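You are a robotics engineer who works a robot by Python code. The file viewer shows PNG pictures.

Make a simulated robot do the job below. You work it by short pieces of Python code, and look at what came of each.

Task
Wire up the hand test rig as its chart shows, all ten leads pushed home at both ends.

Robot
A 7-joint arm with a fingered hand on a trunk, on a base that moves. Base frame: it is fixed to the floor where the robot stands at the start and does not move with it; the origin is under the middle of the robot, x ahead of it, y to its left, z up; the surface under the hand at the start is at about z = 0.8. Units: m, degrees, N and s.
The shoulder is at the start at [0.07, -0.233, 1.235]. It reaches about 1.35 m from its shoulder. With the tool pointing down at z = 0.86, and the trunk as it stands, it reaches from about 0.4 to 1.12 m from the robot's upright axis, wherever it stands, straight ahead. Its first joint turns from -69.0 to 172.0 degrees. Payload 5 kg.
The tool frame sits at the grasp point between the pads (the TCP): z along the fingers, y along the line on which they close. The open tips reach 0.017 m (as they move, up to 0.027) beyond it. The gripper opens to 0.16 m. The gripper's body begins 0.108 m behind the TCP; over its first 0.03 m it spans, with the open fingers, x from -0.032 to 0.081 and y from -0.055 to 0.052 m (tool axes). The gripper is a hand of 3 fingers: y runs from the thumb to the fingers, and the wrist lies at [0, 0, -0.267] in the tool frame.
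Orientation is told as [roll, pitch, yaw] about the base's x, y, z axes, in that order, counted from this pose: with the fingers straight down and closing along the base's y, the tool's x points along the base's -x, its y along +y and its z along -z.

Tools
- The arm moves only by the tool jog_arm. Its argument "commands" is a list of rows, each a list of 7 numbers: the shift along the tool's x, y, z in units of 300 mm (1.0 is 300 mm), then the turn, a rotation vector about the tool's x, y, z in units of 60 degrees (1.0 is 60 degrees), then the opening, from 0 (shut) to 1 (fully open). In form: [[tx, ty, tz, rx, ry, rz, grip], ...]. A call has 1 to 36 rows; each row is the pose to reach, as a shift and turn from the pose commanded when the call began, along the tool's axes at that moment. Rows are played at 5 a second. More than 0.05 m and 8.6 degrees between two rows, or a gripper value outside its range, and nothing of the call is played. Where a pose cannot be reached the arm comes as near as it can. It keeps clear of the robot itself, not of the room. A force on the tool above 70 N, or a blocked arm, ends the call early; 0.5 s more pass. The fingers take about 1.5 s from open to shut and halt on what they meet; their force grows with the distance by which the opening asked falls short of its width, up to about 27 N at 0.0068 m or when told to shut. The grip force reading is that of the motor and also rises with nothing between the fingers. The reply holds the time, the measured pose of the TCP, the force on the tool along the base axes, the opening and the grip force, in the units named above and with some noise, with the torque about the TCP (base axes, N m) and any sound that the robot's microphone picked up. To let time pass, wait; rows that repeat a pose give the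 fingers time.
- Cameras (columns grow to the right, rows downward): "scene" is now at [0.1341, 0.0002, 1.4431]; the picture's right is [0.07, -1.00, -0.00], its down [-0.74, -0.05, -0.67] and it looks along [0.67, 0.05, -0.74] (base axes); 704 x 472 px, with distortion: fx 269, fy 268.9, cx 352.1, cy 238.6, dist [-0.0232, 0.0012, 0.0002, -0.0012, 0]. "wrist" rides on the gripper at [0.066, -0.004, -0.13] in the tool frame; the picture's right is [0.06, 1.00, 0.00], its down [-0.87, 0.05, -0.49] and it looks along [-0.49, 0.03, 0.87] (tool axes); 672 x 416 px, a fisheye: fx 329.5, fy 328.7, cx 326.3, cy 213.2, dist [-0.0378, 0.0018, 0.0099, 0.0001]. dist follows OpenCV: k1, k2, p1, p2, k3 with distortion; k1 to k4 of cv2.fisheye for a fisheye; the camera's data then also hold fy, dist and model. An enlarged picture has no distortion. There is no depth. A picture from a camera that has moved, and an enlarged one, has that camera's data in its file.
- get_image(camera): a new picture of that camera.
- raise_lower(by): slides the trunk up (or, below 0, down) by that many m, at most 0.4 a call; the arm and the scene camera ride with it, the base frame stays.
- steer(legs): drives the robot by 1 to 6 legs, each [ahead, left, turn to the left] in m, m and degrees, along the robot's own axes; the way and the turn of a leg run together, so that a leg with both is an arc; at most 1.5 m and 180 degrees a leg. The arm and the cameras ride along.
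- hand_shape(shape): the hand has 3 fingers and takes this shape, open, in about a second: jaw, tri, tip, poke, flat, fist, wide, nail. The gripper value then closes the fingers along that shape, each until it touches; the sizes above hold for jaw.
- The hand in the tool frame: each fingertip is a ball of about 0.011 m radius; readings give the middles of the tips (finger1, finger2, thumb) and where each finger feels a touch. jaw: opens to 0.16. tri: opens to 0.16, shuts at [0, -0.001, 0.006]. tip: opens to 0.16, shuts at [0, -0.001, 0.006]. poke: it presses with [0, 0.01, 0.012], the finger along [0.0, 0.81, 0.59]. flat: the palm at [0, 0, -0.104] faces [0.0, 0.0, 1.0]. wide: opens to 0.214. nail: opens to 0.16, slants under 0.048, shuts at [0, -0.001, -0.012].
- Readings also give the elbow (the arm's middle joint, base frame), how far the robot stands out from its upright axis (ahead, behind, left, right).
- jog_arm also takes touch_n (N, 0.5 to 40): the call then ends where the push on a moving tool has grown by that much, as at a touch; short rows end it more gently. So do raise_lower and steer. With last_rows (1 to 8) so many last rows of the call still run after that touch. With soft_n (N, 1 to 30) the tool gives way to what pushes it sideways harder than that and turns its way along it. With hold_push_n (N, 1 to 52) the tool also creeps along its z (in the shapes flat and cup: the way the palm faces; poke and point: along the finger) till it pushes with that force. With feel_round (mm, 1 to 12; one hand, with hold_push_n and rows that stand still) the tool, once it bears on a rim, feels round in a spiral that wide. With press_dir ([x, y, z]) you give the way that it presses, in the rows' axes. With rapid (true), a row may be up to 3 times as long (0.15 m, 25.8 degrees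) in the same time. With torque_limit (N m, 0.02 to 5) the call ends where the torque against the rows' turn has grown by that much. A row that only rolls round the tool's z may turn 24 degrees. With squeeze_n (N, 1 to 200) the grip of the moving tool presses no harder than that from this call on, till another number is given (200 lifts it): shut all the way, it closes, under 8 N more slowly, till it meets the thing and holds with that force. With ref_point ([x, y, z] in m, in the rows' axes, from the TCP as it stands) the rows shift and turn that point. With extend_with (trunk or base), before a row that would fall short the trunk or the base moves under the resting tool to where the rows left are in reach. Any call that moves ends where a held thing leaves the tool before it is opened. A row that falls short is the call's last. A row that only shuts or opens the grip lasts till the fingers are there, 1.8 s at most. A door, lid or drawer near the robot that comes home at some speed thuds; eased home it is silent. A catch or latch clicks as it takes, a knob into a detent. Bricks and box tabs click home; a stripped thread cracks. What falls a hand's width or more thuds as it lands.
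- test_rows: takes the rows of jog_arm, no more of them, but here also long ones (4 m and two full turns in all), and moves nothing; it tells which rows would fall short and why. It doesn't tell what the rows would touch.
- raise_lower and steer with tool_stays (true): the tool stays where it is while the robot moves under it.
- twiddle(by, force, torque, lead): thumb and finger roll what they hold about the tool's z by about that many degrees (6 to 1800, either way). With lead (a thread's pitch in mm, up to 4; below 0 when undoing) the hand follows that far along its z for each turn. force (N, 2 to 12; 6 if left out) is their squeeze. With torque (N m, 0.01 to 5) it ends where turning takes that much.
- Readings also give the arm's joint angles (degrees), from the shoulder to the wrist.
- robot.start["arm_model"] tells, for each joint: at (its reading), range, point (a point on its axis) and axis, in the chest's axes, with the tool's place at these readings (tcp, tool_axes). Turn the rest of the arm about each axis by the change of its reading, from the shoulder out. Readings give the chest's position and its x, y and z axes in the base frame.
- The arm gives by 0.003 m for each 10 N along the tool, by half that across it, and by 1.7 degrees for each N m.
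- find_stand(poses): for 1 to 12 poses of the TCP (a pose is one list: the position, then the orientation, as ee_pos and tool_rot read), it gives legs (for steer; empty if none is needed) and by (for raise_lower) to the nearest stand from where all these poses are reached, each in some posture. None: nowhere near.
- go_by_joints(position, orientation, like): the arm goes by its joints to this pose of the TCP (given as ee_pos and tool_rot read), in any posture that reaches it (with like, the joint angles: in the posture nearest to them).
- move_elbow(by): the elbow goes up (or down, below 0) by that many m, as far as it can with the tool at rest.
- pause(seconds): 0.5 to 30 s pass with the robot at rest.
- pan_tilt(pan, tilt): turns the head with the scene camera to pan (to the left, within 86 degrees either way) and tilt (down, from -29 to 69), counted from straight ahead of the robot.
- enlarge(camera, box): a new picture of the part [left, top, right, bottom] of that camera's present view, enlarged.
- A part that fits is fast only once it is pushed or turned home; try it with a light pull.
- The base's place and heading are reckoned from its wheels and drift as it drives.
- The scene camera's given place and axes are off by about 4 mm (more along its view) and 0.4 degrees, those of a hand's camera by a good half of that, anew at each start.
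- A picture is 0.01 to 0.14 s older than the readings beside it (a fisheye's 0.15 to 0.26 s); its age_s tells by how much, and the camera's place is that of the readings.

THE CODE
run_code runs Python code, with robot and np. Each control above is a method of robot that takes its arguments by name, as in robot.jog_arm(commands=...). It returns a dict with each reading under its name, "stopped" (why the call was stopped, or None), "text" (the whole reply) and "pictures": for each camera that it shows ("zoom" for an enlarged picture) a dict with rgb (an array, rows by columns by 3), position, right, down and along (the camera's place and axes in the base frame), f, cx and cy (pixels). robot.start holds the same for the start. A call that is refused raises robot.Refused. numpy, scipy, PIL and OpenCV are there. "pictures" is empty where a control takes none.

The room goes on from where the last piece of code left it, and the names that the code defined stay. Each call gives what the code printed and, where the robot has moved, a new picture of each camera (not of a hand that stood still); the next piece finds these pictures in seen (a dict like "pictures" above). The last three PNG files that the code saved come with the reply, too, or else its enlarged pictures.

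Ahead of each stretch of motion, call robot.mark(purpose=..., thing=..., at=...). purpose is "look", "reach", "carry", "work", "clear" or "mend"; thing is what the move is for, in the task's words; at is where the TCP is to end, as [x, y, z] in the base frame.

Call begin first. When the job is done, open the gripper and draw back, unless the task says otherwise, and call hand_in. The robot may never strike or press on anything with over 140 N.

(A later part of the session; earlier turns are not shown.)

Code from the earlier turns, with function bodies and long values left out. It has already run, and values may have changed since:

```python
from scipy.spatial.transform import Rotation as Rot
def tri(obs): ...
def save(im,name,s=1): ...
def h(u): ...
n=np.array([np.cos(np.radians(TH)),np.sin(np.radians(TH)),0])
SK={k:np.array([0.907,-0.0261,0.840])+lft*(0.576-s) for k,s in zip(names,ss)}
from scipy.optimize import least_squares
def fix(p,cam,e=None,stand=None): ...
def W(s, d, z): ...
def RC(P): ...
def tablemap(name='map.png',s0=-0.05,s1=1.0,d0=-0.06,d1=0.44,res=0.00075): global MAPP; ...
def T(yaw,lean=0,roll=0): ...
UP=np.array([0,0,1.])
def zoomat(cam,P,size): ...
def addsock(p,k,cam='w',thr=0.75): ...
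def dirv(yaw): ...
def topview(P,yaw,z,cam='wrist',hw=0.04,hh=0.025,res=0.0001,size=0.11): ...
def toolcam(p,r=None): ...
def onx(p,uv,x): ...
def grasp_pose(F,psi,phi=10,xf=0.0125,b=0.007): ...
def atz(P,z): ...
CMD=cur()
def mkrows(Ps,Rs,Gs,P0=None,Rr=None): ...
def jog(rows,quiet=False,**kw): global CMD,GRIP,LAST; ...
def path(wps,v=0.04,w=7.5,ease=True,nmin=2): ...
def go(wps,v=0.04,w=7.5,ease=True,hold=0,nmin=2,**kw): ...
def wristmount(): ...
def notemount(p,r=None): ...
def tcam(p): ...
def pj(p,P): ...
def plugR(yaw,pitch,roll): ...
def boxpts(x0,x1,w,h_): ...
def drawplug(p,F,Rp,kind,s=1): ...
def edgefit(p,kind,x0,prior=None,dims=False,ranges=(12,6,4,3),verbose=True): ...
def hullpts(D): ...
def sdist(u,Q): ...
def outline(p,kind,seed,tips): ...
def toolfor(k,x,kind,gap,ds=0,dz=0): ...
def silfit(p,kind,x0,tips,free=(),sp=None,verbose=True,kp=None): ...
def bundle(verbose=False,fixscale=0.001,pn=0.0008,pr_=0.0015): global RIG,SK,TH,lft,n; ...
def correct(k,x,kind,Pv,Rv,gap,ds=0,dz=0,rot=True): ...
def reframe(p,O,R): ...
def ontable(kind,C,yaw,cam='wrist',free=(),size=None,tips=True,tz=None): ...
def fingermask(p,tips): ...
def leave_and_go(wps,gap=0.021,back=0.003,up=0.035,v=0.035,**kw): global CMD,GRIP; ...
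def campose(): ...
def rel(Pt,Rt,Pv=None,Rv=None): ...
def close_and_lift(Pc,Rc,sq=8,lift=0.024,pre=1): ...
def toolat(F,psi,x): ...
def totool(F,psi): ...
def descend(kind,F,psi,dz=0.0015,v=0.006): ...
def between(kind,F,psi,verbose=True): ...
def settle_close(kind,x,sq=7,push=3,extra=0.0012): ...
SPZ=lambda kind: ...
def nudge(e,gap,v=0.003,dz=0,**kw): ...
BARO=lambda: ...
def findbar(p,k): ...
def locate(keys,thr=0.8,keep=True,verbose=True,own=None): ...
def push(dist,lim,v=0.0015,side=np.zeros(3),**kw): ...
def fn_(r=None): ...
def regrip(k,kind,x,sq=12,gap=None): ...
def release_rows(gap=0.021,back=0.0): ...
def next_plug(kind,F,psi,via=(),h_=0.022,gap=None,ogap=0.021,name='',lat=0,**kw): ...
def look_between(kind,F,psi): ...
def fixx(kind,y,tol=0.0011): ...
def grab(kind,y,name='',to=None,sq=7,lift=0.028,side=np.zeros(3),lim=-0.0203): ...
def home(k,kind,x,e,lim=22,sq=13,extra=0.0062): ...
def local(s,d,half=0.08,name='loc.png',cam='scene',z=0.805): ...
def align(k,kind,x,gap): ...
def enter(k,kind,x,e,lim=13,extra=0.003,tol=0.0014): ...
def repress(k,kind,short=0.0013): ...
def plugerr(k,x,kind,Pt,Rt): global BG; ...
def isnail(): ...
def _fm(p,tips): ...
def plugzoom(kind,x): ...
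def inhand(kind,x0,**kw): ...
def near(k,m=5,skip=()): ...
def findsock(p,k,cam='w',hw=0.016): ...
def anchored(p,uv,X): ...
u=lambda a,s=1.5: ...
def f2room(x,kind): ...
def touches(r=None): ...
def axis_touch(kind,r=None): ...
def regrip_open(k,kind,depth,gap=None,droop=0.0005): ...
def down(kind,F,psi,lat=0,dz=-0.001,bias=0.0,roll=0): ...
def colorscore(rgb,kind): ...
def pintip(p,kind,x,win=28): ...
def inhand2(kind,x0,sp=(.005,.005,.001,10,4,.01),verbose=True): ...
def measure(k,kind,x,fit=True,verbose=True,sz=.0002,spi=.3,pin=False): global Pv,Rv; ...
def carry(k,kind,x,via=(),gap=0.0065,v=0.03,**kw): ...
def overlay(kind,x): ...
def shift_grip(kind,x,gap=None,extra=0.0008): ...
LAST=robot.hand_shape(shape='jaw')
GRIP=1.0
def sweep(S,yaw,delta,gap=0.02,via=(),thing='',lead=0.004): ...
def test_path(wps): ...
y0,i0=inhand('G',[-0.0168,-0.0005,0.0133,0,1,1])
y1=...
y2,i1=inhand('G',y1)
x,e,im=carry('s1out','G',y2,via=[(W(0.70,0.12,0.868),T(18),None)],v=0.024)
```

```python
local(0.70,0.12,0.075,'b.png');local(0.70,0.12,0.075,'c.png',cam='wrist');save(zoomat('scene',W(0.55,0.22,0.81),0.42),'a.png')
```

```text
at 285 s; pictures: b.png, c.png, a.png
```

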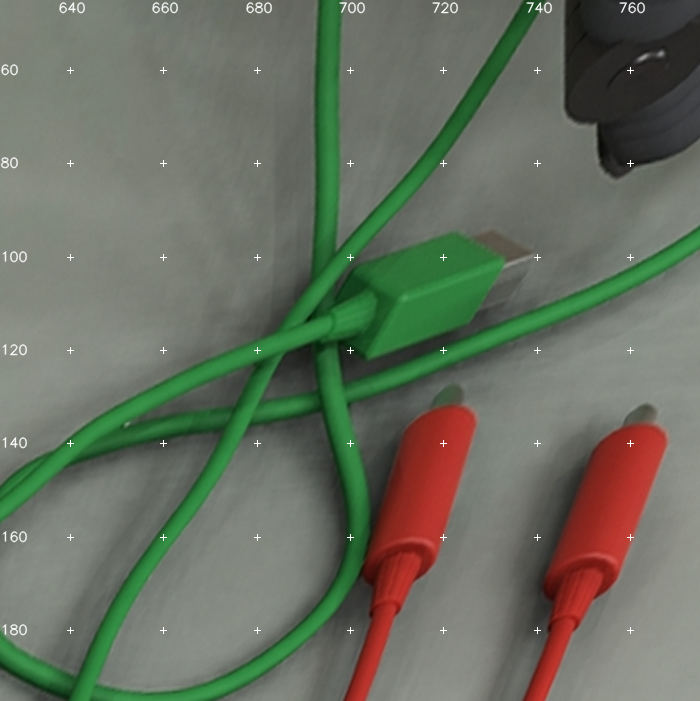

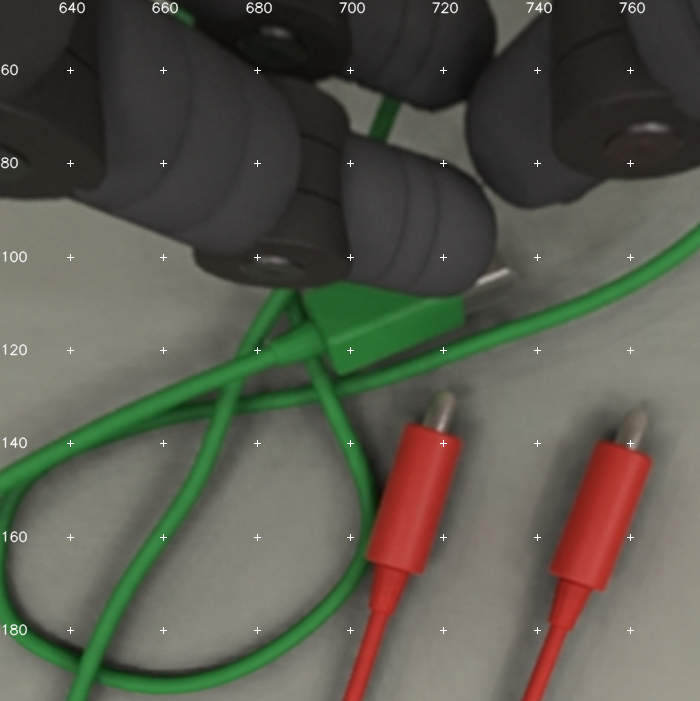

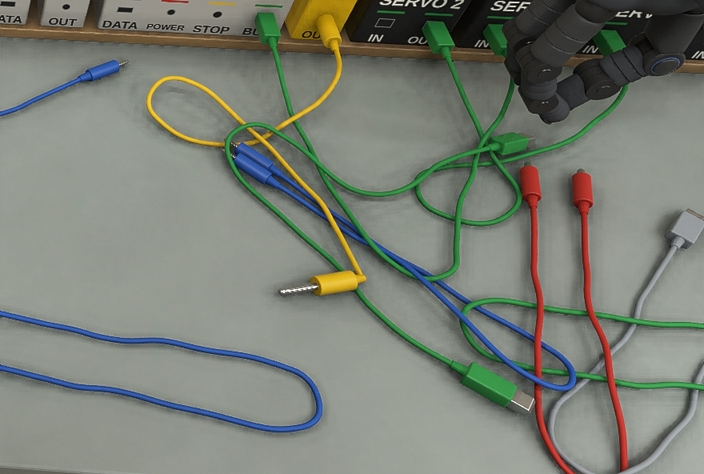

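```python
C=W(0.712,0.109,0.810)
ps=fix(zoomat('scene',C,0.10),'s');pw=fix(zoomat('wrist',C,0.08),'w')
save(ps,'a.png');save(pw,'b.png');print(ps['rgb'].shape,pw['rgb'].shape)
```

```text
(474, 704, 3) (672, 672, 3)
at 285 s; pictures: a.png, b.png
```

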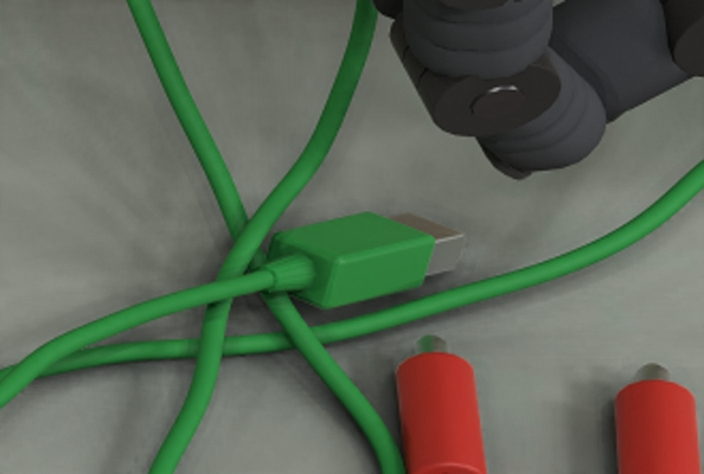

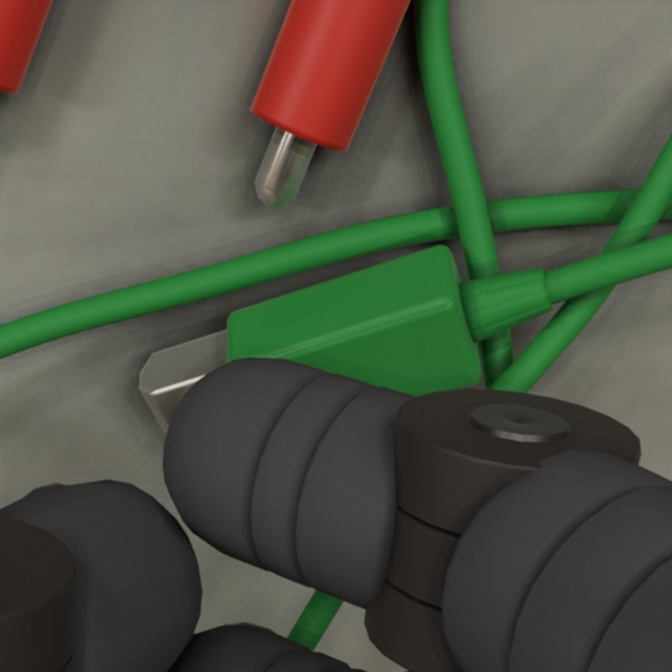

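```python
def fitkp(obs,x0,kind='G'):
    def f(v):
        R=Rot.from_euler('ZYX',v[3:6],degrees=True).as_matrix();r=[]
        for p,X,uv in obs:
            q=pj(p,v[:3]+R@np.array(X)+(v[6:9] if p is ps else 0));r.append((q-np.array(uv))/2)
        return np.concatenate(r+[v[6:9]/0.001])
    s=least_squares(f,np.r_[x0,0,0,0],x_scale=[1e-3]*3+[1]*3+[1e-3]*3);return s.x,np.abs(s.fun).max()
L_,w_,h_=0.0297-.0004,0.0073-.0004,0.00555-.0004
obs=[(ps,[-L_,-w_,h_],(339,258)),(ps,[-.0004,-w_,h_],(434,237)),(ps,[-.0004,w_,h_],(370,211)),(ps,[-L_,w_,h_],(274,233)),(ps,[-L_,-w_,-h_],(325,308)),(ps,[-.0004,-w_,-h_],(423,286)),
 (pw,[-L_,-w_,h_],(450,298)),(pw,[-L_,-w_,-h_],(447,246)),(pw,[-.0004,-w_,-h_],(230,313)),(pw,[-L_,w_,h_],(480,385))]
v,res=fitkp(obs,np.r_[W(0.724,0.104,0.808),-48,5,-10]);print(RC(v[:3]).round(4),v[3:6].round(1),(v[6:]*1000).round(1),res)
for nm,a_,b_ in (('G3xG3',(295,338),(478,220)),('G2xG3 low',(214,346),(652,205)),('G1xG2',(222,288),(602,268)),('G2xG3 hi',(252,235),(508,380)),('Ra tip',(432,337),(273,200))):
    print(nm,RC(tri([(ps,np.array(a_,float)),(pw,np.array(b_,float))])[0] if isinstance(tri([(ps,np.array(a_,float)),(pw,np.array(b_,float))]),tuple) else tri([(ps,np.array(a_,float)),(pw,np.array(b_,float))])).round(4))
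```

```text
[0.7215 0.1066 0.808 ] [-48.2  10.4 -22.4] [-0.4 -0.5 -0.1] 1.5150039852902921
G3xG3 [0.6944 0.1294 0.8049]
G2xG3 low [0.6747 0.1343 0.808 ]
G1xG2 [0.6789 0.1251 0.8125]
G2xG3 hi [0.6885 0.1113 0.8144]
Ra tip [0.7203 0.1297 0.8071]
at 285 s; pictures: none, as the robot has not moved
```

```python
F=atz(v[:3],0.80655);psi=-48.2;hh=dirv(psi);ll=np.cross(UP,hh)
G,RG=toolat(F,psi,np.array([-0.0168,-0.001,0.0133,-1,0.5,0.5]));G0=G+hh*0.044+ll*0.0105
print(RC(G),RC(G0))
robot.mark(purpose='mend',thing='green lead plug that fell among the cords',at=list(G))
Pc,Rc=rel(G0,RG)
go([(Pc+UP*0.046-n*0.012,T(-20),0.006),(Pc+UP*0.035-n*0.004,Rc,0.006),(Pc+UP*0.022,Rc,0.006,0.008)],v=0.015,touch_n=4)
local(0.73,0.10,0.07,'b.png',cam='wrist');save(zoomat('scene',W(0.73,0.08,0.82),0.2),'a.png')
```

```text
[0.7057 0.1128 0.8197] [0.7414 0.085  0.8197]
t 289.3 rig [0.7406 0.0855 0.8431] rpy [-0.8, -0.5, -47.0] F(s,-d,z) [ 0.1  0.4 -0.4] T [0.0, 0.04, -0.02] gap 0.0051 gf 0.1 q [113, 63, -126, 97, -74, 7, 97] stop None
    fingertips: [[0.015, 0.0131, 0.0064], [-0.0147, 0.0132, 0.0061], [-0.0005, -0.0147, 0.0059]]
    joints allow a turn about the tool's z of: [70.0, -270.0]
    meas-cmd mm (s,d,z) [-0.4 -2.2  0.4] rot [-0.05  0.28  0.25]
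at 289 s; pictures: scene, wrist, b.png, a.png
```

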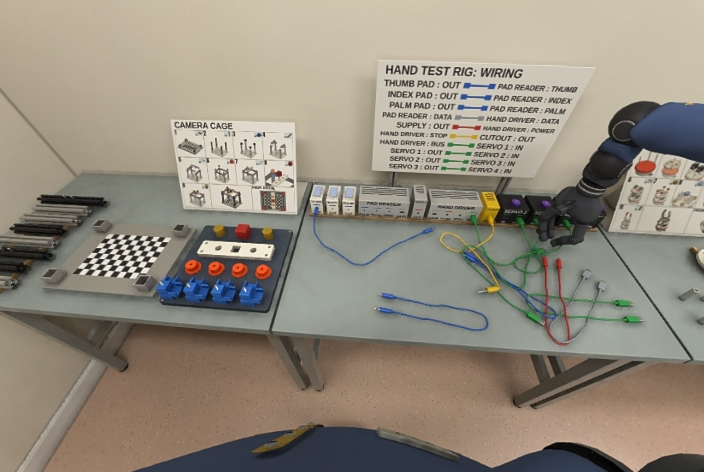

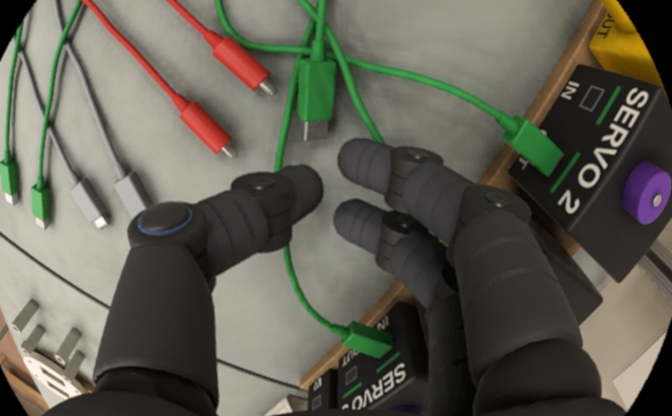

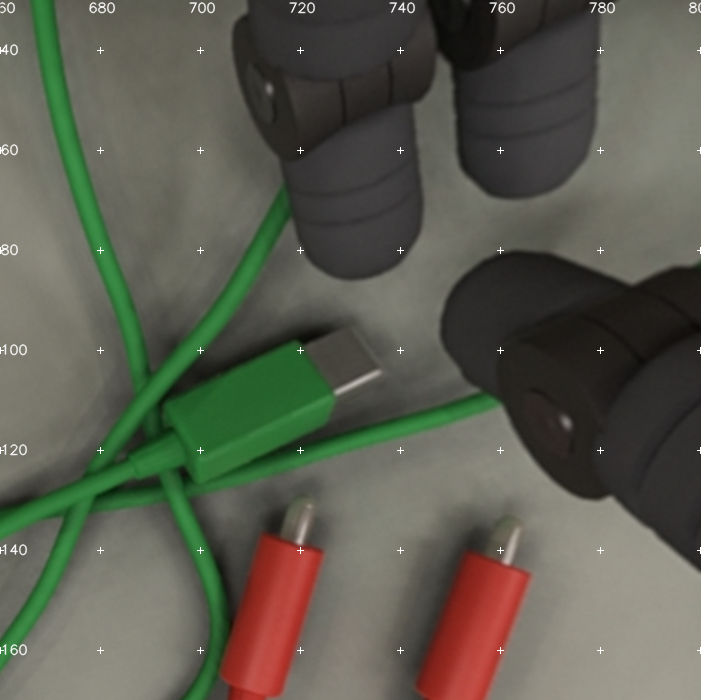

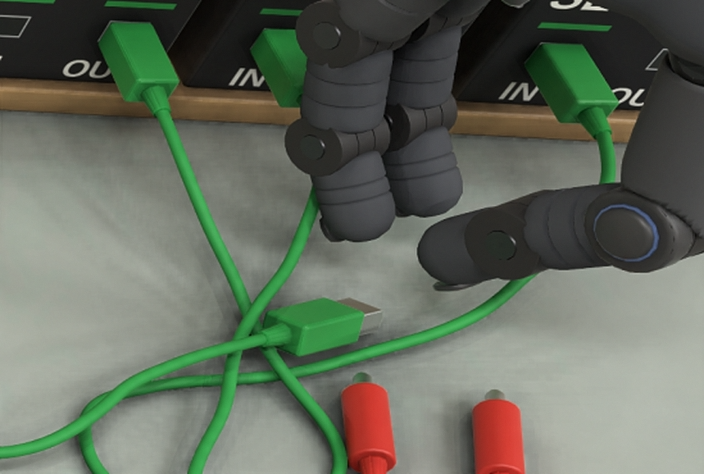

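```python
Pc,Rc=rel(G0+n*(-0.001),RG)
go([(Pc+UP*0.006,Rc,None,0.005),(Pc-UP*0.002,Rc,None,0.003)],ease=False,touch_n=2.5)
print('contact z',CMD[0][2])
if CMD[0][2]<0.8215:
    zt=CMD[0][2]+0.0007;Pg,_=rel(G,RG);P1=atz(Pg+hh*0.038,zt)
    go([(P1,Rc,0.027,0.003),(atz(Pg+hh*0.02,zt),Rc,0.027,0.004),(atz(Pg,zt),Rc,0.027,0.005)],ease=False,touch_n=5)
save(zoomat('wrist',G,0.10),'a.png');save(zoomat('scene',W(0.70,0.10,0.82),0.2),'b.png')
```

```text
t 291.5 rig [0.7403 0.0864 0.8197] rpy [-0.2, -0.5, -47.4] F(s,-d,z) [ 1.  -0.6  0.6] T [0.06, -0.06, 0.0] gap 0.0052 gf 0.1 q [111, 63, -127, 97, -72, 6, 97] stop stopped in row 7: the force on the tool changed by as much as was asked; the commanded pose now lies on the row's line, as far along as the tool got
    fingertips: [[0.015, 0.0131, 0.0064], [-0.0147, 0.0132, 0.0061], [-0.0005, -0.0147, 0.0059]]
    joints allow a turn about the tool's z of: [70.0, -270.0]
    stopped in row 7: the force on the tool changed by as much as was asked; the commanded pose now lies on the row's line, as far along as the tool got
    meas-cmd mm (s,d,z) [-0.4 -1.4  0. ] rot [0.11 0.13 0.14]
contact z 0.8196976675528794
t 294.6 rig [0.7042 0.1146 0.8205] rpy [-0.3, -0.6, -47.4] F(s,-d,z) [2.5 1.  1.7] T [0.01, -0.03, -0.05] gap 0.0271 gf 0.0 q [111, 64, -125, 103, -73, 4, 102] stop None
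    fingertips: [[0.0156, 0.0227, 0.0067], [-0.0149, 0.0238, 0.0061], [-0.0002, -0.0249, 0.0045]]
    joints allow a turn about the tool's z of: [70.0, -270.0]
    meas-cmd mm (s,d,z) [-0.9 -0.8  0.1] rot [-0.04  0.13  0.14]
at 295 s; pictures: scene, wrist, a.png, b.png
```

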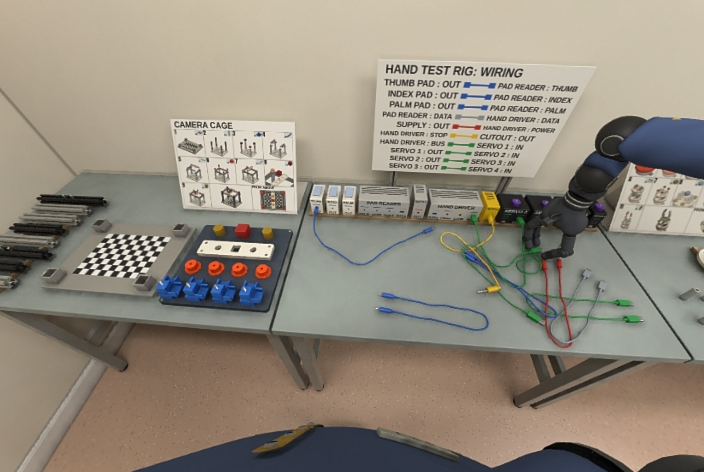

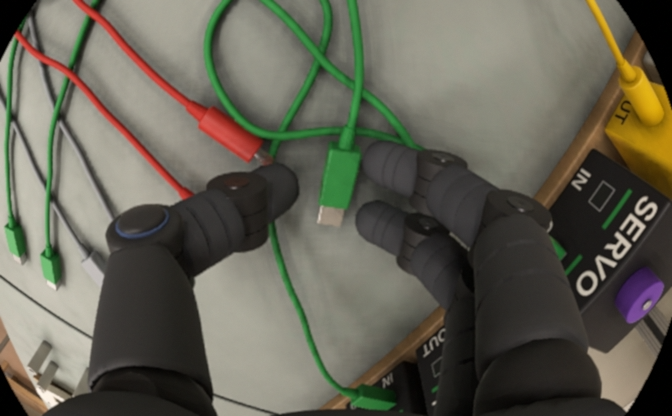

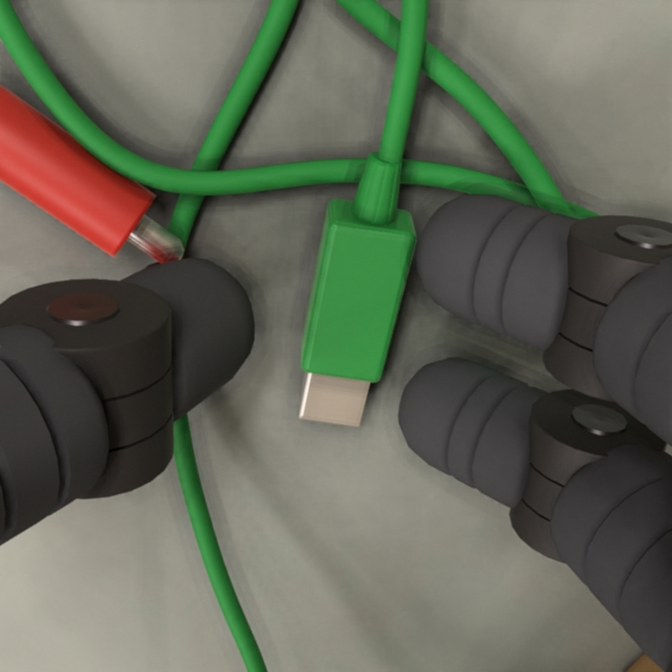

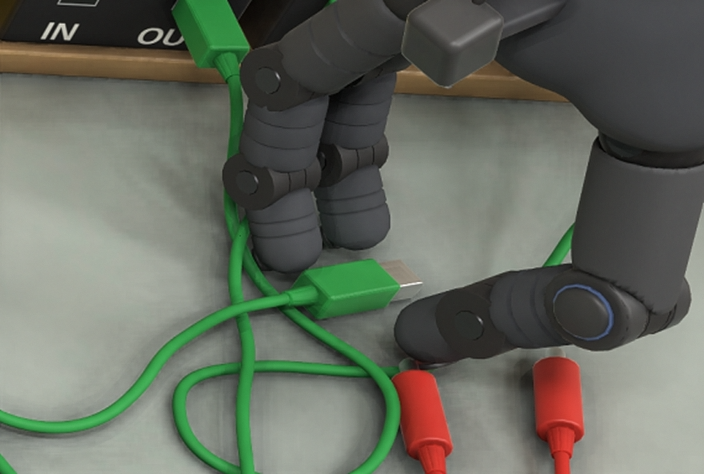

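```python
y,im=inhand('G',[-0.012,0.003,0.013,-5,5,0],sp=[.008,.008,.002,12,6,10]);save(im,'a.png')
```

```text
fit F mm [-10.88   2.36  15.76] ypr [-7.1  2.4 -3.5] sd [0.2  0.03 0.26 0.19 1.75 0.5 ] n 269 med px 0.21 {}
at 295 s; pictures: a.png
```

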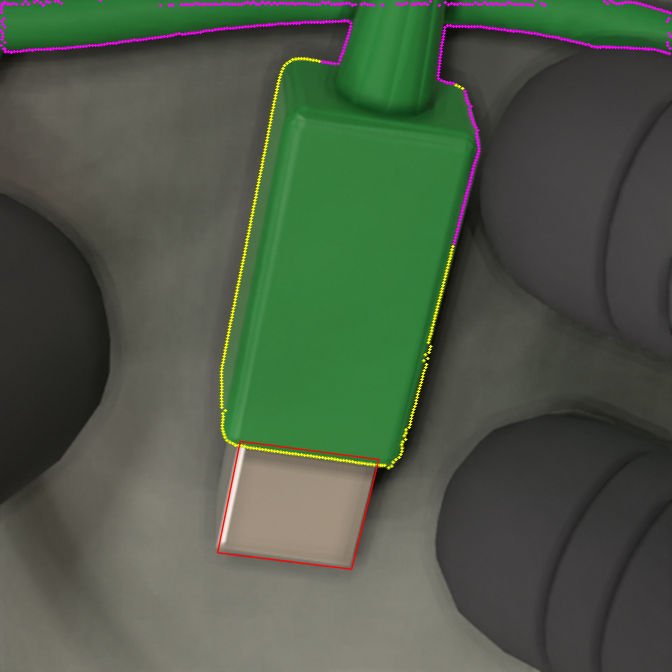

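```python
R=CMD[1];Pc=CMD[0]+R@np.array([0.006,0.002,0.0])
go([(Pc-UP*0.0005,R,None,0.003),(Pc-UP*0.003,R,None,0.0015)],ease=False,touch_n=4)
y,im=inhand('G',[-0.017,0.001,0.0135,-6,2,-2],sp=[.008,.008,.002,12,4,10]);save(im,'a.png')
```

```text
t 296.3 rig [0.6997 0.1142 0.822 ] rpy [-0.3, -0.6, -47.4] F(s,-d,z) [1.4 0.3 2. ] T [0.01, 0.0, -0.02] gap 0.0269 gf 0.0 q [111, 64, -125, 104, -73, 4, 103] stop stopped in row 4: the force on the tool changed by as much as was asked; the commanded pose now lies on the row's line, as far along as the tool got
    fingertips: [[0.0147, 0.0238, 0.006], [-0.0153, 0.0241, 0.0067], [-0.0002, -0.0257, 0.0052]]
    joints allow a turn about the tool's z of: [70.0, -270.0]
    stopped in row 4: the force on the tool changed by as much as was asked; the commanded pose now lies on the row's line, as far along as the tool got
    meas-cmd mm (s,d,z) [-1.7 -1.7  1.2] rot [-0.04  0.13  0.14]
fit F mm [-15.66   3.35  15.49] ypr [-5.2  1.1 -4.8] sd [0.2  0.03 0.27 0.17 1.44 0.49] n 282 med px 0.26 {}
at 296 s; pictures: scene, wrist, a.png
```

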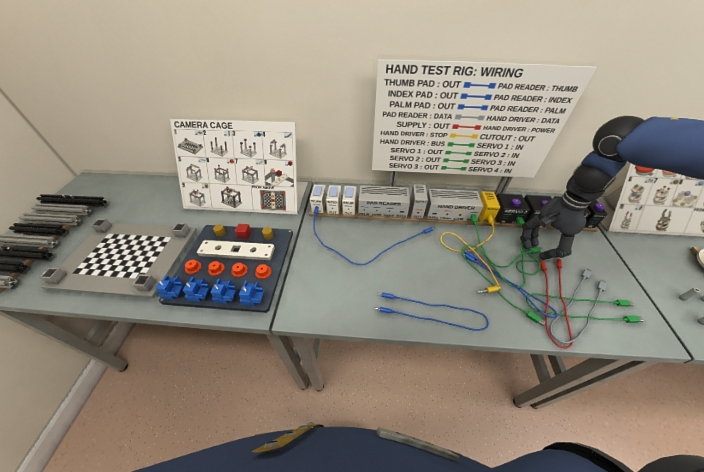

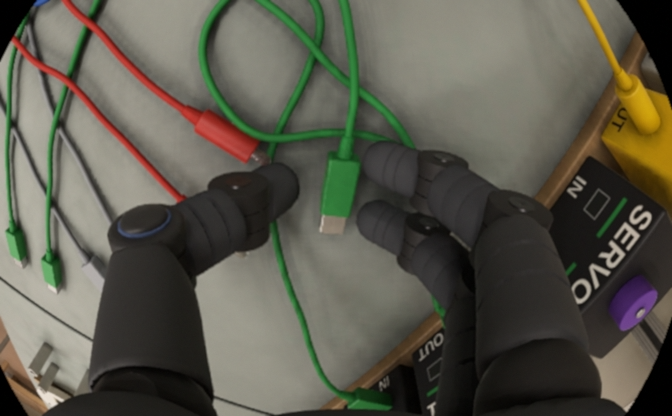

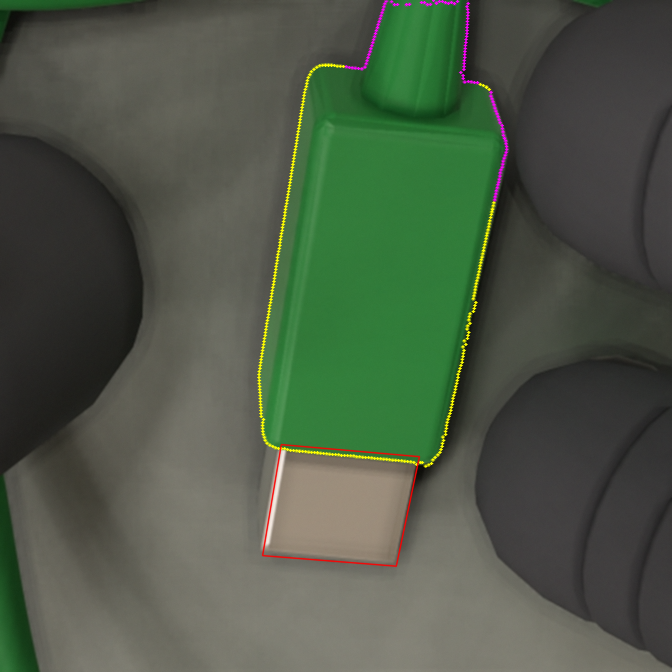

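```python
R=CMD[1];Pc=CMD[0]+R@np.array([0.0008,0.003,0.0])
jog(mkrows([Pc+UP*0.0012]*2,[R]*2,[0.0205/.16]*2),quiet=True)
go([(Pc-UP*0.0035,R,None,0.0015)],ease=False,touch_n=3)
y,im=inhand('G',[-0.0165,0.0,0.0135,-5,1,-2],sp=[.008,.008,.002,12,4,10]);save(im,'a.png')
```

```text
t 298.7 rig [0.6981 0.1137 0.822 ] rpy [-0.3, -0.5, -47.4] F(s,-d,z) [ 0.4 -1.   1. ] T [0.01, -0.02, 0.01] gap 0.0203 gf 0.0 q [111, 64, -125, 104, -73, 4, 103] stop stopped in row 3: the force on the tool changed by as much as was asked; the commanded pose now lies on the row's line, as far along as the tool got
    fingertips: [[0.0153, 0.0207, 0.0062], [-0.0149, 0.0208, 0.0065], [-0.0005, -0.0223, 0.005]]
    joints allow a turn about the tool's z of: [70.0, -270.0]
    stopped in row 3: the force on the tool changed by as much as was asked; the commanded pose now lies on the row's line, as far along as the tool got
    meas-cmd mm (s,d,z) [ 0.6 -0.1  0.2] rot [0.03 0.15 0.1 ]
fit F mm [-16.74   1.89  16.21] ypr [-2.5 -0.9 -4.4] sd [0.19 0.04 0.3  0.15 1.97 0.5 ] n 258 med px 0.30 {}
at 299 s; pictures: scene, wrist, a.png
```

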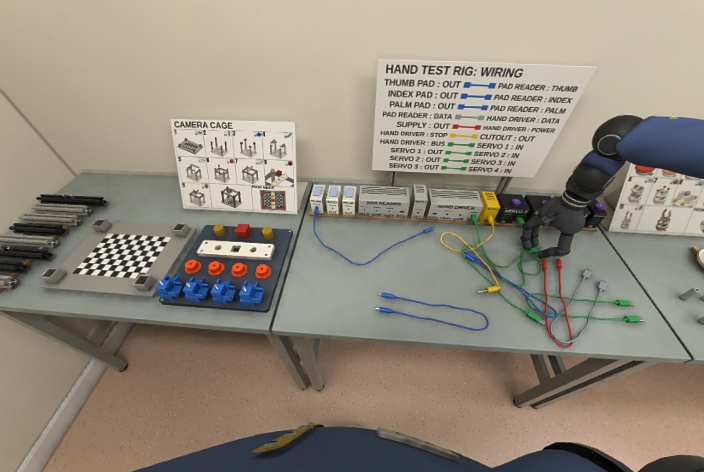

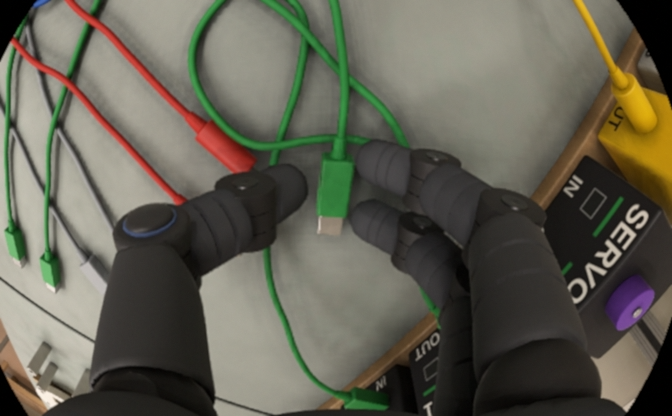

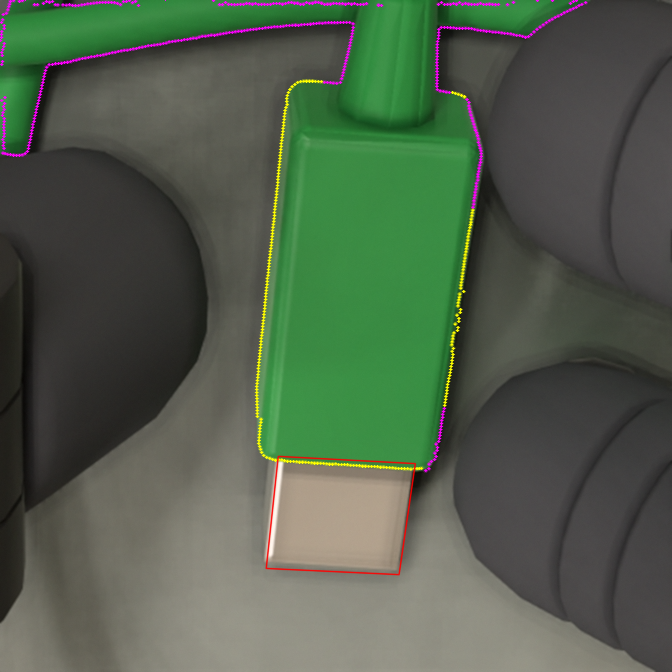

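```python
save(zoomat('scene',W(0.695,0.115,0.808),0.11),'b.png');Pv,Rv=campose();save(zoomat('wrist',Pv+Rv@np.array([0.008,0,0.016]),0.085),'a.png')
r=robot.jog_arm(commands=[[0,0,0.0012/.3,0,0,0,GRIP]]*4) if False else None
```

```text
at 299 s; pictures: b.png, a.png
```

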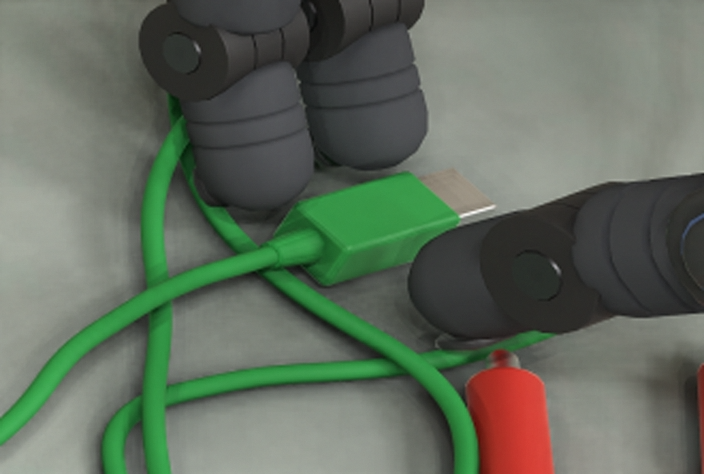

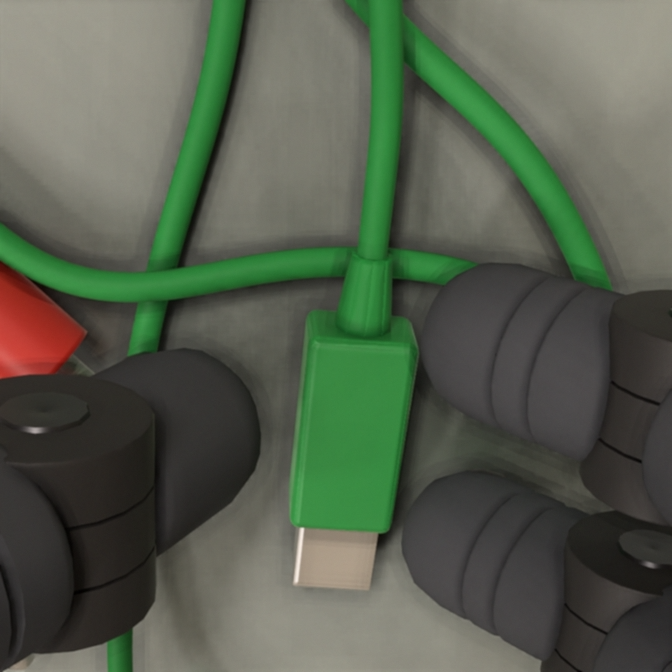

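```python
R=CMD[1];P0=CMD[0]+UP*0.0004
jog(mkrows([P0],[R],[0.0125/.16]),squeeze_n=3,quiet=True)
P1=P0+R@np.array([-0.020,0.009,0])
go([(atz(P1,P0[2]),R,None,0.005)],ease=False,touch_n=6)
jog(mkrows([CMD[0]],[R],[0.021/.16]),quiet=True)
go([(CMD[0]-UP*0.005,R,None,0.0018)],ease=False,touch_n=3)
y,im=inhand('G',[-0.0165,0.0,0.0135,-3,0,0],sp=[.008,.008,.002,12,4,10]);save(im,'a.png')
```

```text
t 302.3 rig [0.711  0.0967 0.8227] rpy [-0.3, -0.6, -47.3] F(s,-d,z) [-0.8 -2.4 -0.7] T [0.0, 0.04, 0.01] gap 0.0107 gf 0.6 q [110, 63, -125, 100, -73, 5, 101] stop None
    fingertips: [[0.0144, 0.0162, 0.0065], [-0.0145, 0.0158, 0.0056], [0.0004, -0.0176, 0.0041]]
    touch: [[0.0118, 0.0062, 0.0094], [-0.0154, 0.0058, 0.0112], [-0.0015, -0.0078, 0.0096]]
    joints allow a turn about the tool's z of: [70.0, -270.0]
    meas-cmd mm (s,d,z) [-0.8 -0.4  0.5] rot [-0.04  0.08  0.2 ]
t 304.7 rig [0.7105 0.0971 0.819 ] rpy [-0.2, -0.4, -47.4] F(s,-d,z) [ 0.9 -1.8  0.9] T [0.03, -0.01, 0.05] gap 0.0217 gf 0.2 q [110, 63, -124, 100, -72, 5, 101] stop stopped in row 3: the force on the tool changed by as much as was asked; the commanded pose now lies on the row's line, as far along as the tool got
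    fingertips: [[0.0155, 0.0205, 0.0067], [-0.0152, 0.0205, 0.0061], [0.0005, -0.0225, 0.0051]]
    joints allow a turn about the tool's z of: [70.0, -270.0]
    stopped in row 3: the force on the tool changed by as much as was asked; the commanded pose now lies on the row's line, as far along as the tool got
    meas-cmd mm (s,d,z) [-1.3  0.   0. ] rot [0.17 0.15 0.1 ]
fit F mm [-15.9   -1.94  14.85] ypr [-3.6  3.5  0.2] sd [0.26 0.03 0.31 0.15 1.62 0.46] n 310 med px 0.36 {}
at 305 s; pictures: scene, wrist, a.png
```

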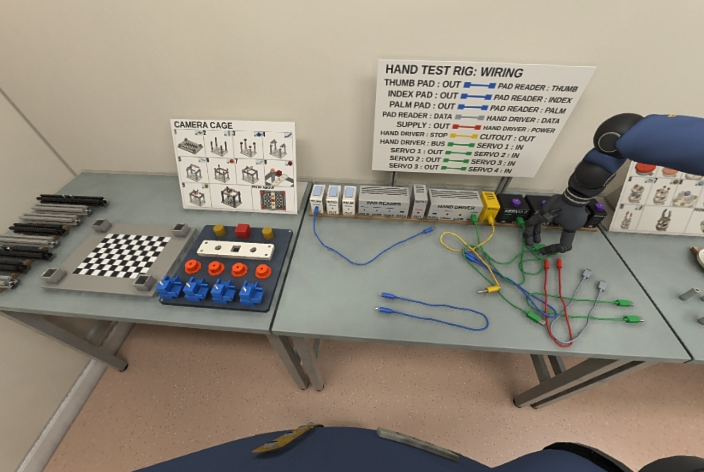

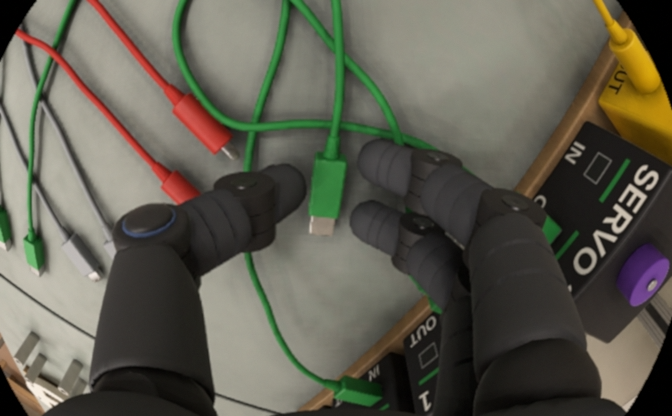

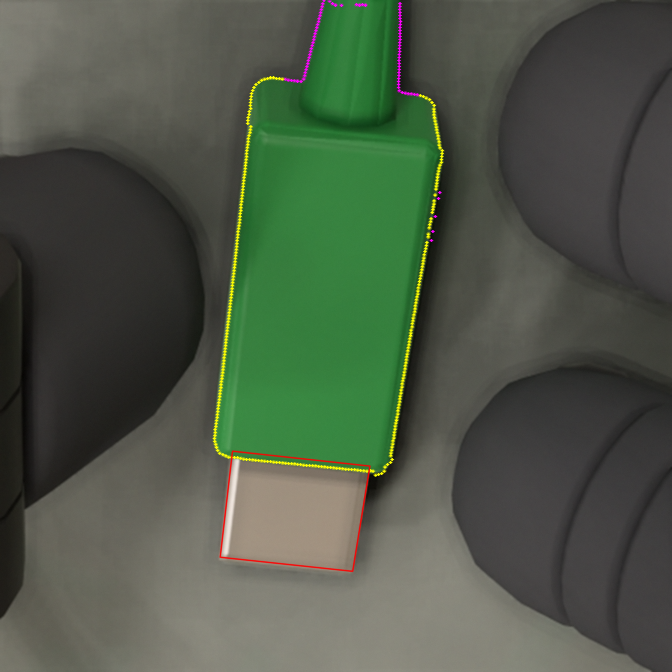

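```python
Pc=CMD[0]+CMD[1]@np.array([0.001,-0.0005,0.0004])
jog(mkrows([Pc]*2,[CMD[1]]*2,[GRIP]*2),quiet=True)
jog(mkrows([CMD[0]]*2,[CMD[1]]*2,[0,0]),squeeze_n=9,hold_push_n=4)
y0,i0=inhand('G',[-0.0168,-0.0005,0.0133,0,1,1]);save(i0,'a.png')
```

```text
t 306.8 rig [0.7104 0.0972 0.8186] rpy [-0.2, -0.5, -47.4] F(s,-d,z) [ 0.2 -0.2  3. ] T [0.0, -0.03, 0.04] gap 0.0095 gf 9.0 q [110, 63, -124, 100, -72, 5, 101] stop None
    mean force: [-0.36, -0.12, 3.29]
    fingertips: [[0.0149, 0.0146, 0.006], [-0.0154, 0.0148, 0.0061], [-0.0003, -0.0177, 0.0052]]
    touch: [[0.0132, 0.0069, 0.0068], [-0.016, 0.0062, 0.007], [0.0, -0.0078, 0.0067]]
    joints allow a turn about the tool's z of: [70.0, -270.0]
    meas-cmd mm (s,d,z) [0. 0. 0.] rot [0. 0. 0.]
fit F mm [-15.18  -1.11  13.75] ypr [-1.3  1.1  0.2] sd [0.18 0.1  0.3  0.21 0.93 0.64] n 133 med px 0.19 {}
at 307 s; pictures: scene, wrist, a.png
```

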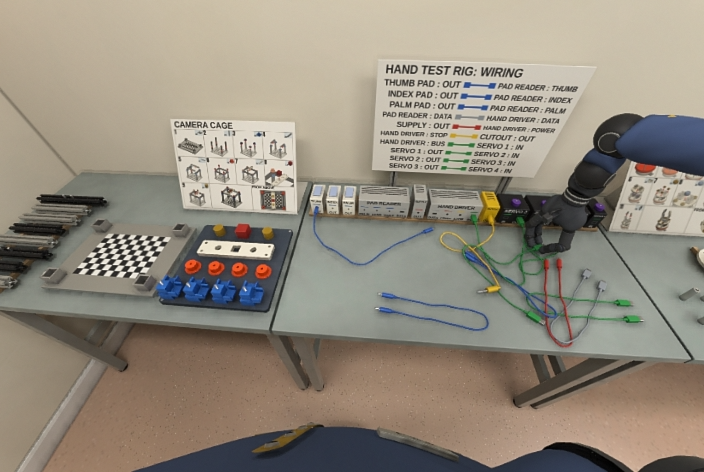

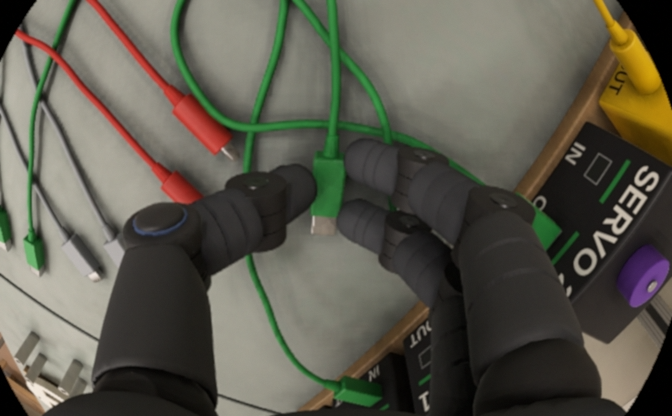

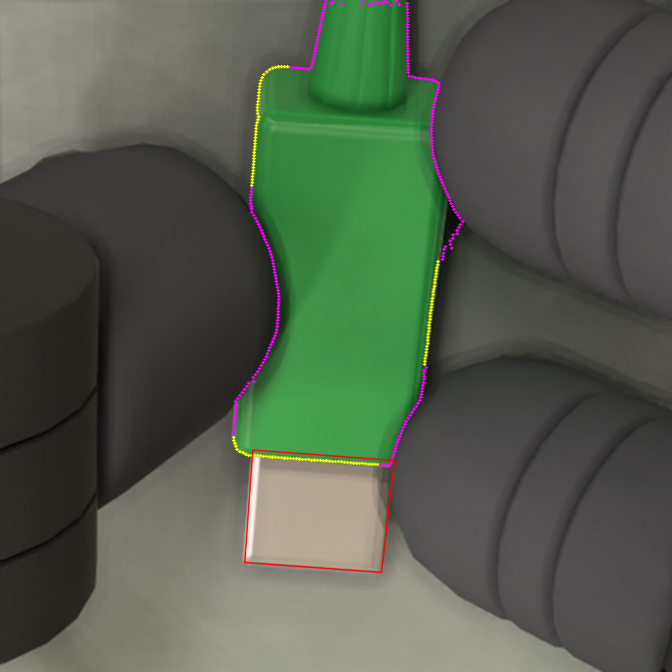

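```python
R=CMD[1];P0=CMD[0]+UP*0.0006;Pc=P0+R@np.array([0.0034,0,0])
jog(mkrows([P0,Pc,Pc-UP*0.001],[R]*3,[0.019/.16]*3),quiet=True)
y,im=inhand('G',[-0.0178,-0.001,0.0136,-1,1,0],sp=[.005,.005,.0004,10,.5,.5])
if -0.0185<y[0]<-0.0166:
    jog(mkrows([CMD[0]]*2,[CMD[1]]*2,[0,0]),squeeze_n=9,hold_push_n=4)
    y0,im=inhand('G',[y[0],-0.0005,0.0135,-1,1,0])
save(im,'a.png')
```

```text
fit F mm [-17.16   0.8   13.46] ypr [-0.   1.2 -0.8] sd [0.13 0.04 0.22 0.13 0.48 0.26] n 247 med px 0.35 {}
t 310.1 rig [0.7075 0.0978 0.8196] rpy [-0.2, -0.5, -47.4] F(s,-d,z) [-0.4  0.2  3.3] T [-0.01, -0.05, -0.02] gap 0.0101 gf 8.5 q [110, 63, -124, 101, -73, 5, 101] stop None
    mean force: [0.2, -0.36, 2.96]
    fingertips: [[0.0156, 0.0165, 0.0064], [-0.0153, 0.0149, 0.0071], [0.0004, -0.0161, 0.0046]]
    touch: [[0.0116, 0.009, 0.0053], [-0.0151, 0.0072, 0.0074], [0.0004, -0.0084, 0.0077]]
    joints allow a turn about the tool's z of: [70.0, -270.0]
    meas-cmd mm (s,d,z) [0. 0. 0.] rot [0. 0. 0.]
fit F mm [-17.25  -0.79  13.45] ypr [-2.6  1.1 -0.6] sd [0.21 0.11 0.32 0.34 0.98 0.77] n 115 med px 0.33 {}
at 310 s; pictures: scene, wrist, a.png
```

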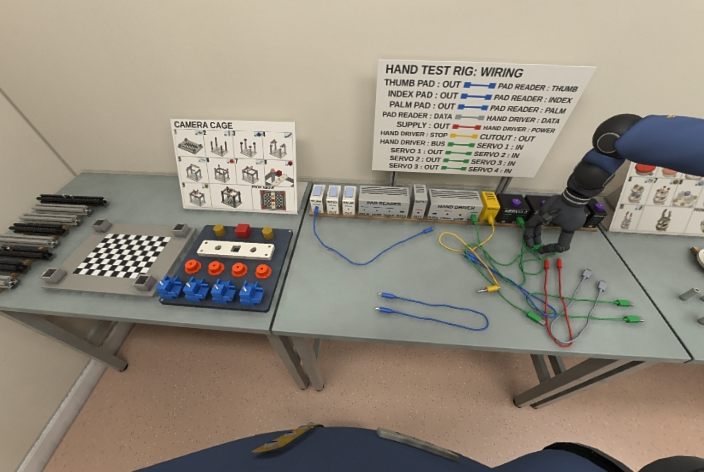

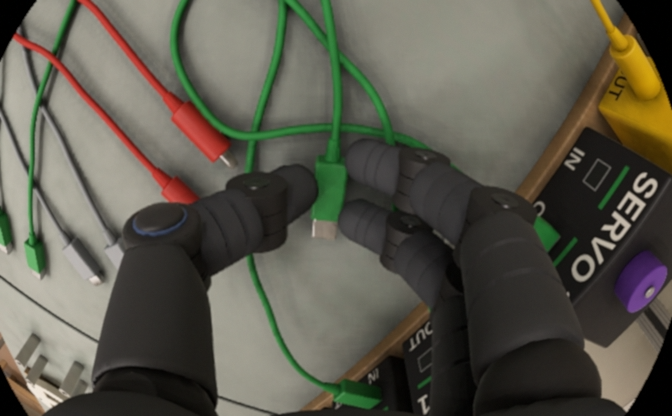

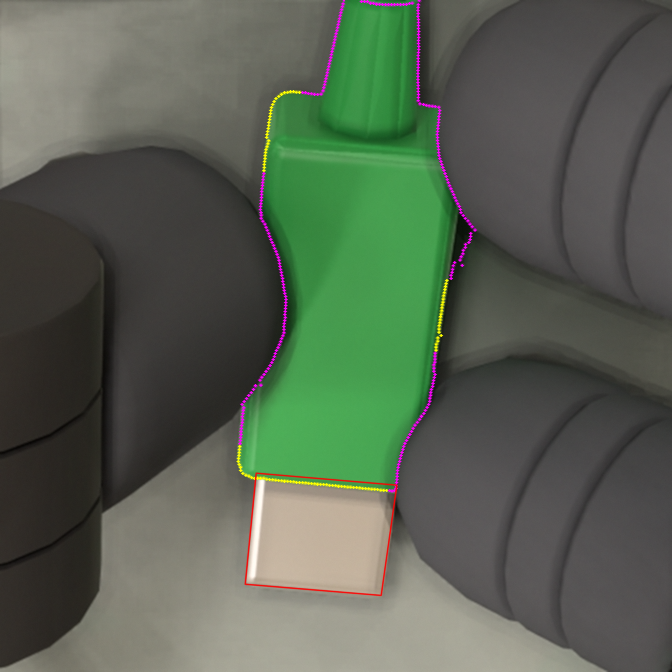

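```python
robot.mark(purpose='carry',thing='green lead plug to SERVO 1 OUT',at=list(SK['s1out']-n*0.035+UP*0.013))
x,e,im=carry('s1out','G',y0,via=[(CMD[0]+UP*0.007+CMD[1]@np.array([-0.003,-0.007,0]),CMD[1],None,0.005),(W(0.742,0.10,0.848),T(-15),None,0.012)],v=0.014,gap=0.0055)
if im is not None: save(im,'a.png')
```

```text
t 313.8 rig [0.7664 0.0356 0.849 ] rpy [0.3, -1.2, 19.7] F(s,-d,z) [-0.5  0.5  0.3] T [-0.01, 0.02, 0.01] gap 0.0096 gf 9.3 q [114, 60, -129, 89, -71, 12, 25] stop None
    fingertips: [[0.0156, 0.0165, 0.0064], [-0.0153, 0.0149, 0.0071], [0.0004, -0.0161, 0.0046]]
    touch: [[0.0117, 0.0079, 0.0075], [-0.0145, 0.0068, 0.0064], [0.0001, -0.0081, 0.0071]]
    joints allow a turn about the tool's z of: [150.0, -200.0]
    meas-cmd mm (s,d,z) [ 1.   0.4 -4.1] rot [-0.11 -0.09 -0.09]
  seen bar:s1out s4in bar:s4in | shift [0.3 2.9 0.1] res 0.7
fit F mm [-17.07  -0.87  13.51] ypr [-3.1  1.1 -0.3] sd [0.11 0.06 0.18 0.18 0.3  0.39] n 138 med px 0.34 {}
nose tip off socket (s,gap,z) mm [ 2.19  8.85 -0.6 ] plug ypr [-0.7  0.  -0.1] | body gap if level with socket 20.30
at 314 s; pictures: scene, wrist, a.png
```

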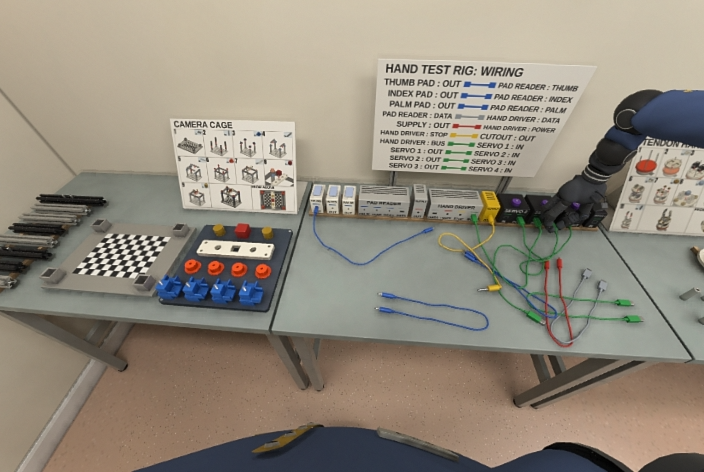

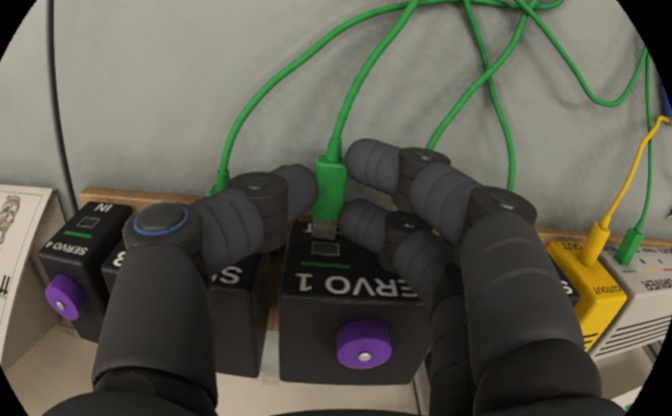

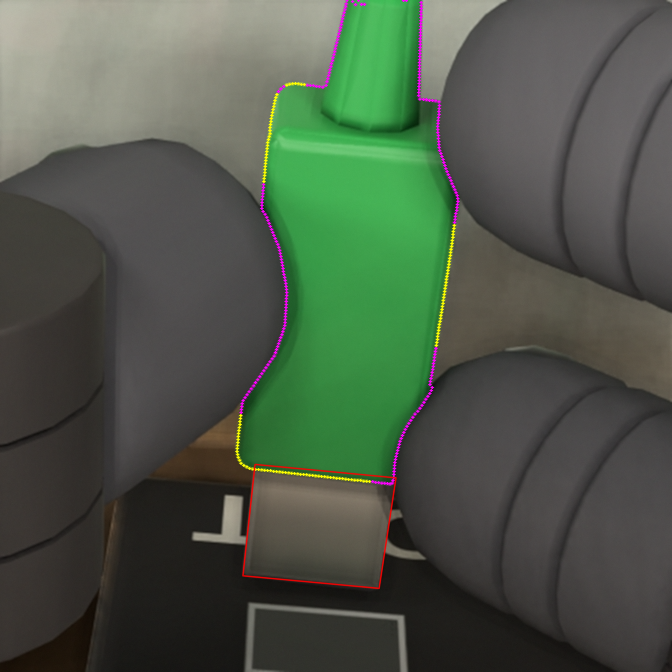

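```python
x,e,im=enter('s1out','G',x,e,extra=0.004);save(im,'a.png')
```

```text
t 314.8 rig [0.765  0.0293 0.8514] rpy [0.2, -1.2, 19.7] F(s,-d,z) [ 0.3 -0.2  0.2] T [-0.01, 0.0, 0.01] gap 0.0096 gf 9.3 q [114, 59, -129, 88, -71, 12, 25] stop None
    fingertips: [[0.0156, 0.0165, 0.0064], [-0.0153, 0.0149, 0.0071], [0.0004, -0.0161, 0.0046]]
    touch: [[0.0117, 0.0076, 0.007], [-0.015, 0.0065, 0.0071], [0.0002, -0.0079, 0.0073]]
    joints allow a turn about the tool's z of: [150.0, -200.0]
    meas-cmd mm (s,d,z) [ 1.8  0.2 -2.3] rot [-0.21 -0.12 -0.09]
  seen bar:s1out s4in bar:s4in stop bar:stop | shift [1.3 1.9 1.1] res 1.0
fit F mm [-17.12  -0.89  13.53] ypr [-3.3  1.1 -0.6] sd [0.11 0.09 0.18 0.24 0.3  0.44] n 139 med px 0.31 {}
nose tip off socket (s,gap,z) mm [ 0.61  2.04 -0.11] plug ypr [-0.8 -0.  -0.2] | body gap if level with socket 13.20
room 4.1
t 316.9 rig [0.7638 0.0246 0.8518] rpy [0.2, -1.1, 19.9] F(s,-d,z) [ 1.2 -5.6  0.7] T [-0.02, 0.01, 0.1] gap 0.0092 gf 9.1 q [113, 58, -128, 87, -71, 12, 25] stop stopped in row 6: the force on the tool changed by as much as was asked; the commanded pose now lies on the row's line, as far along as the tool got
    fingertips: [[0.0151, 0.0165, 0.0074], [-0.0149, 0.0151, 0.0049], [0.0004, -0.0161, 0.0046]]
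    touch: [[0.0116, 0.0082, 0.0063], [-0.0176, 0.0078, 0.0063], [-0.0012, -0.008, 0.0071]]
    joints allow a turn about the tool's z of: [150.0, -200.0]
    stopped in row 6: the force on the tool changed by as much as was asked; the commanded pose now lies on the row's line, as far along as the tool got
    meas-cmd mm (s,d,z) [ 1.4  0.  -2. ] rot [-0.24 -0.03  0.11]
  seen bar:s1out s4in bar:s4in | shift [ 0.4  1.7 -1. ] res 0.4
fit F mm [-17.4   -0.99  13.48] ypr [-4.   1.1 -0.6] sd [0.11 0.1  0.17 0.29 0.3  0.49] n 139 med px 0.37 {}
nose tip off socket (s,gap,z) mm [ 0.22 -5.14 -0.88] plug ypr [-1.4 -0.  -0.4] | body gap if level with socket 6.49
at 317 s; pictures: scene, wrist, a.png
```

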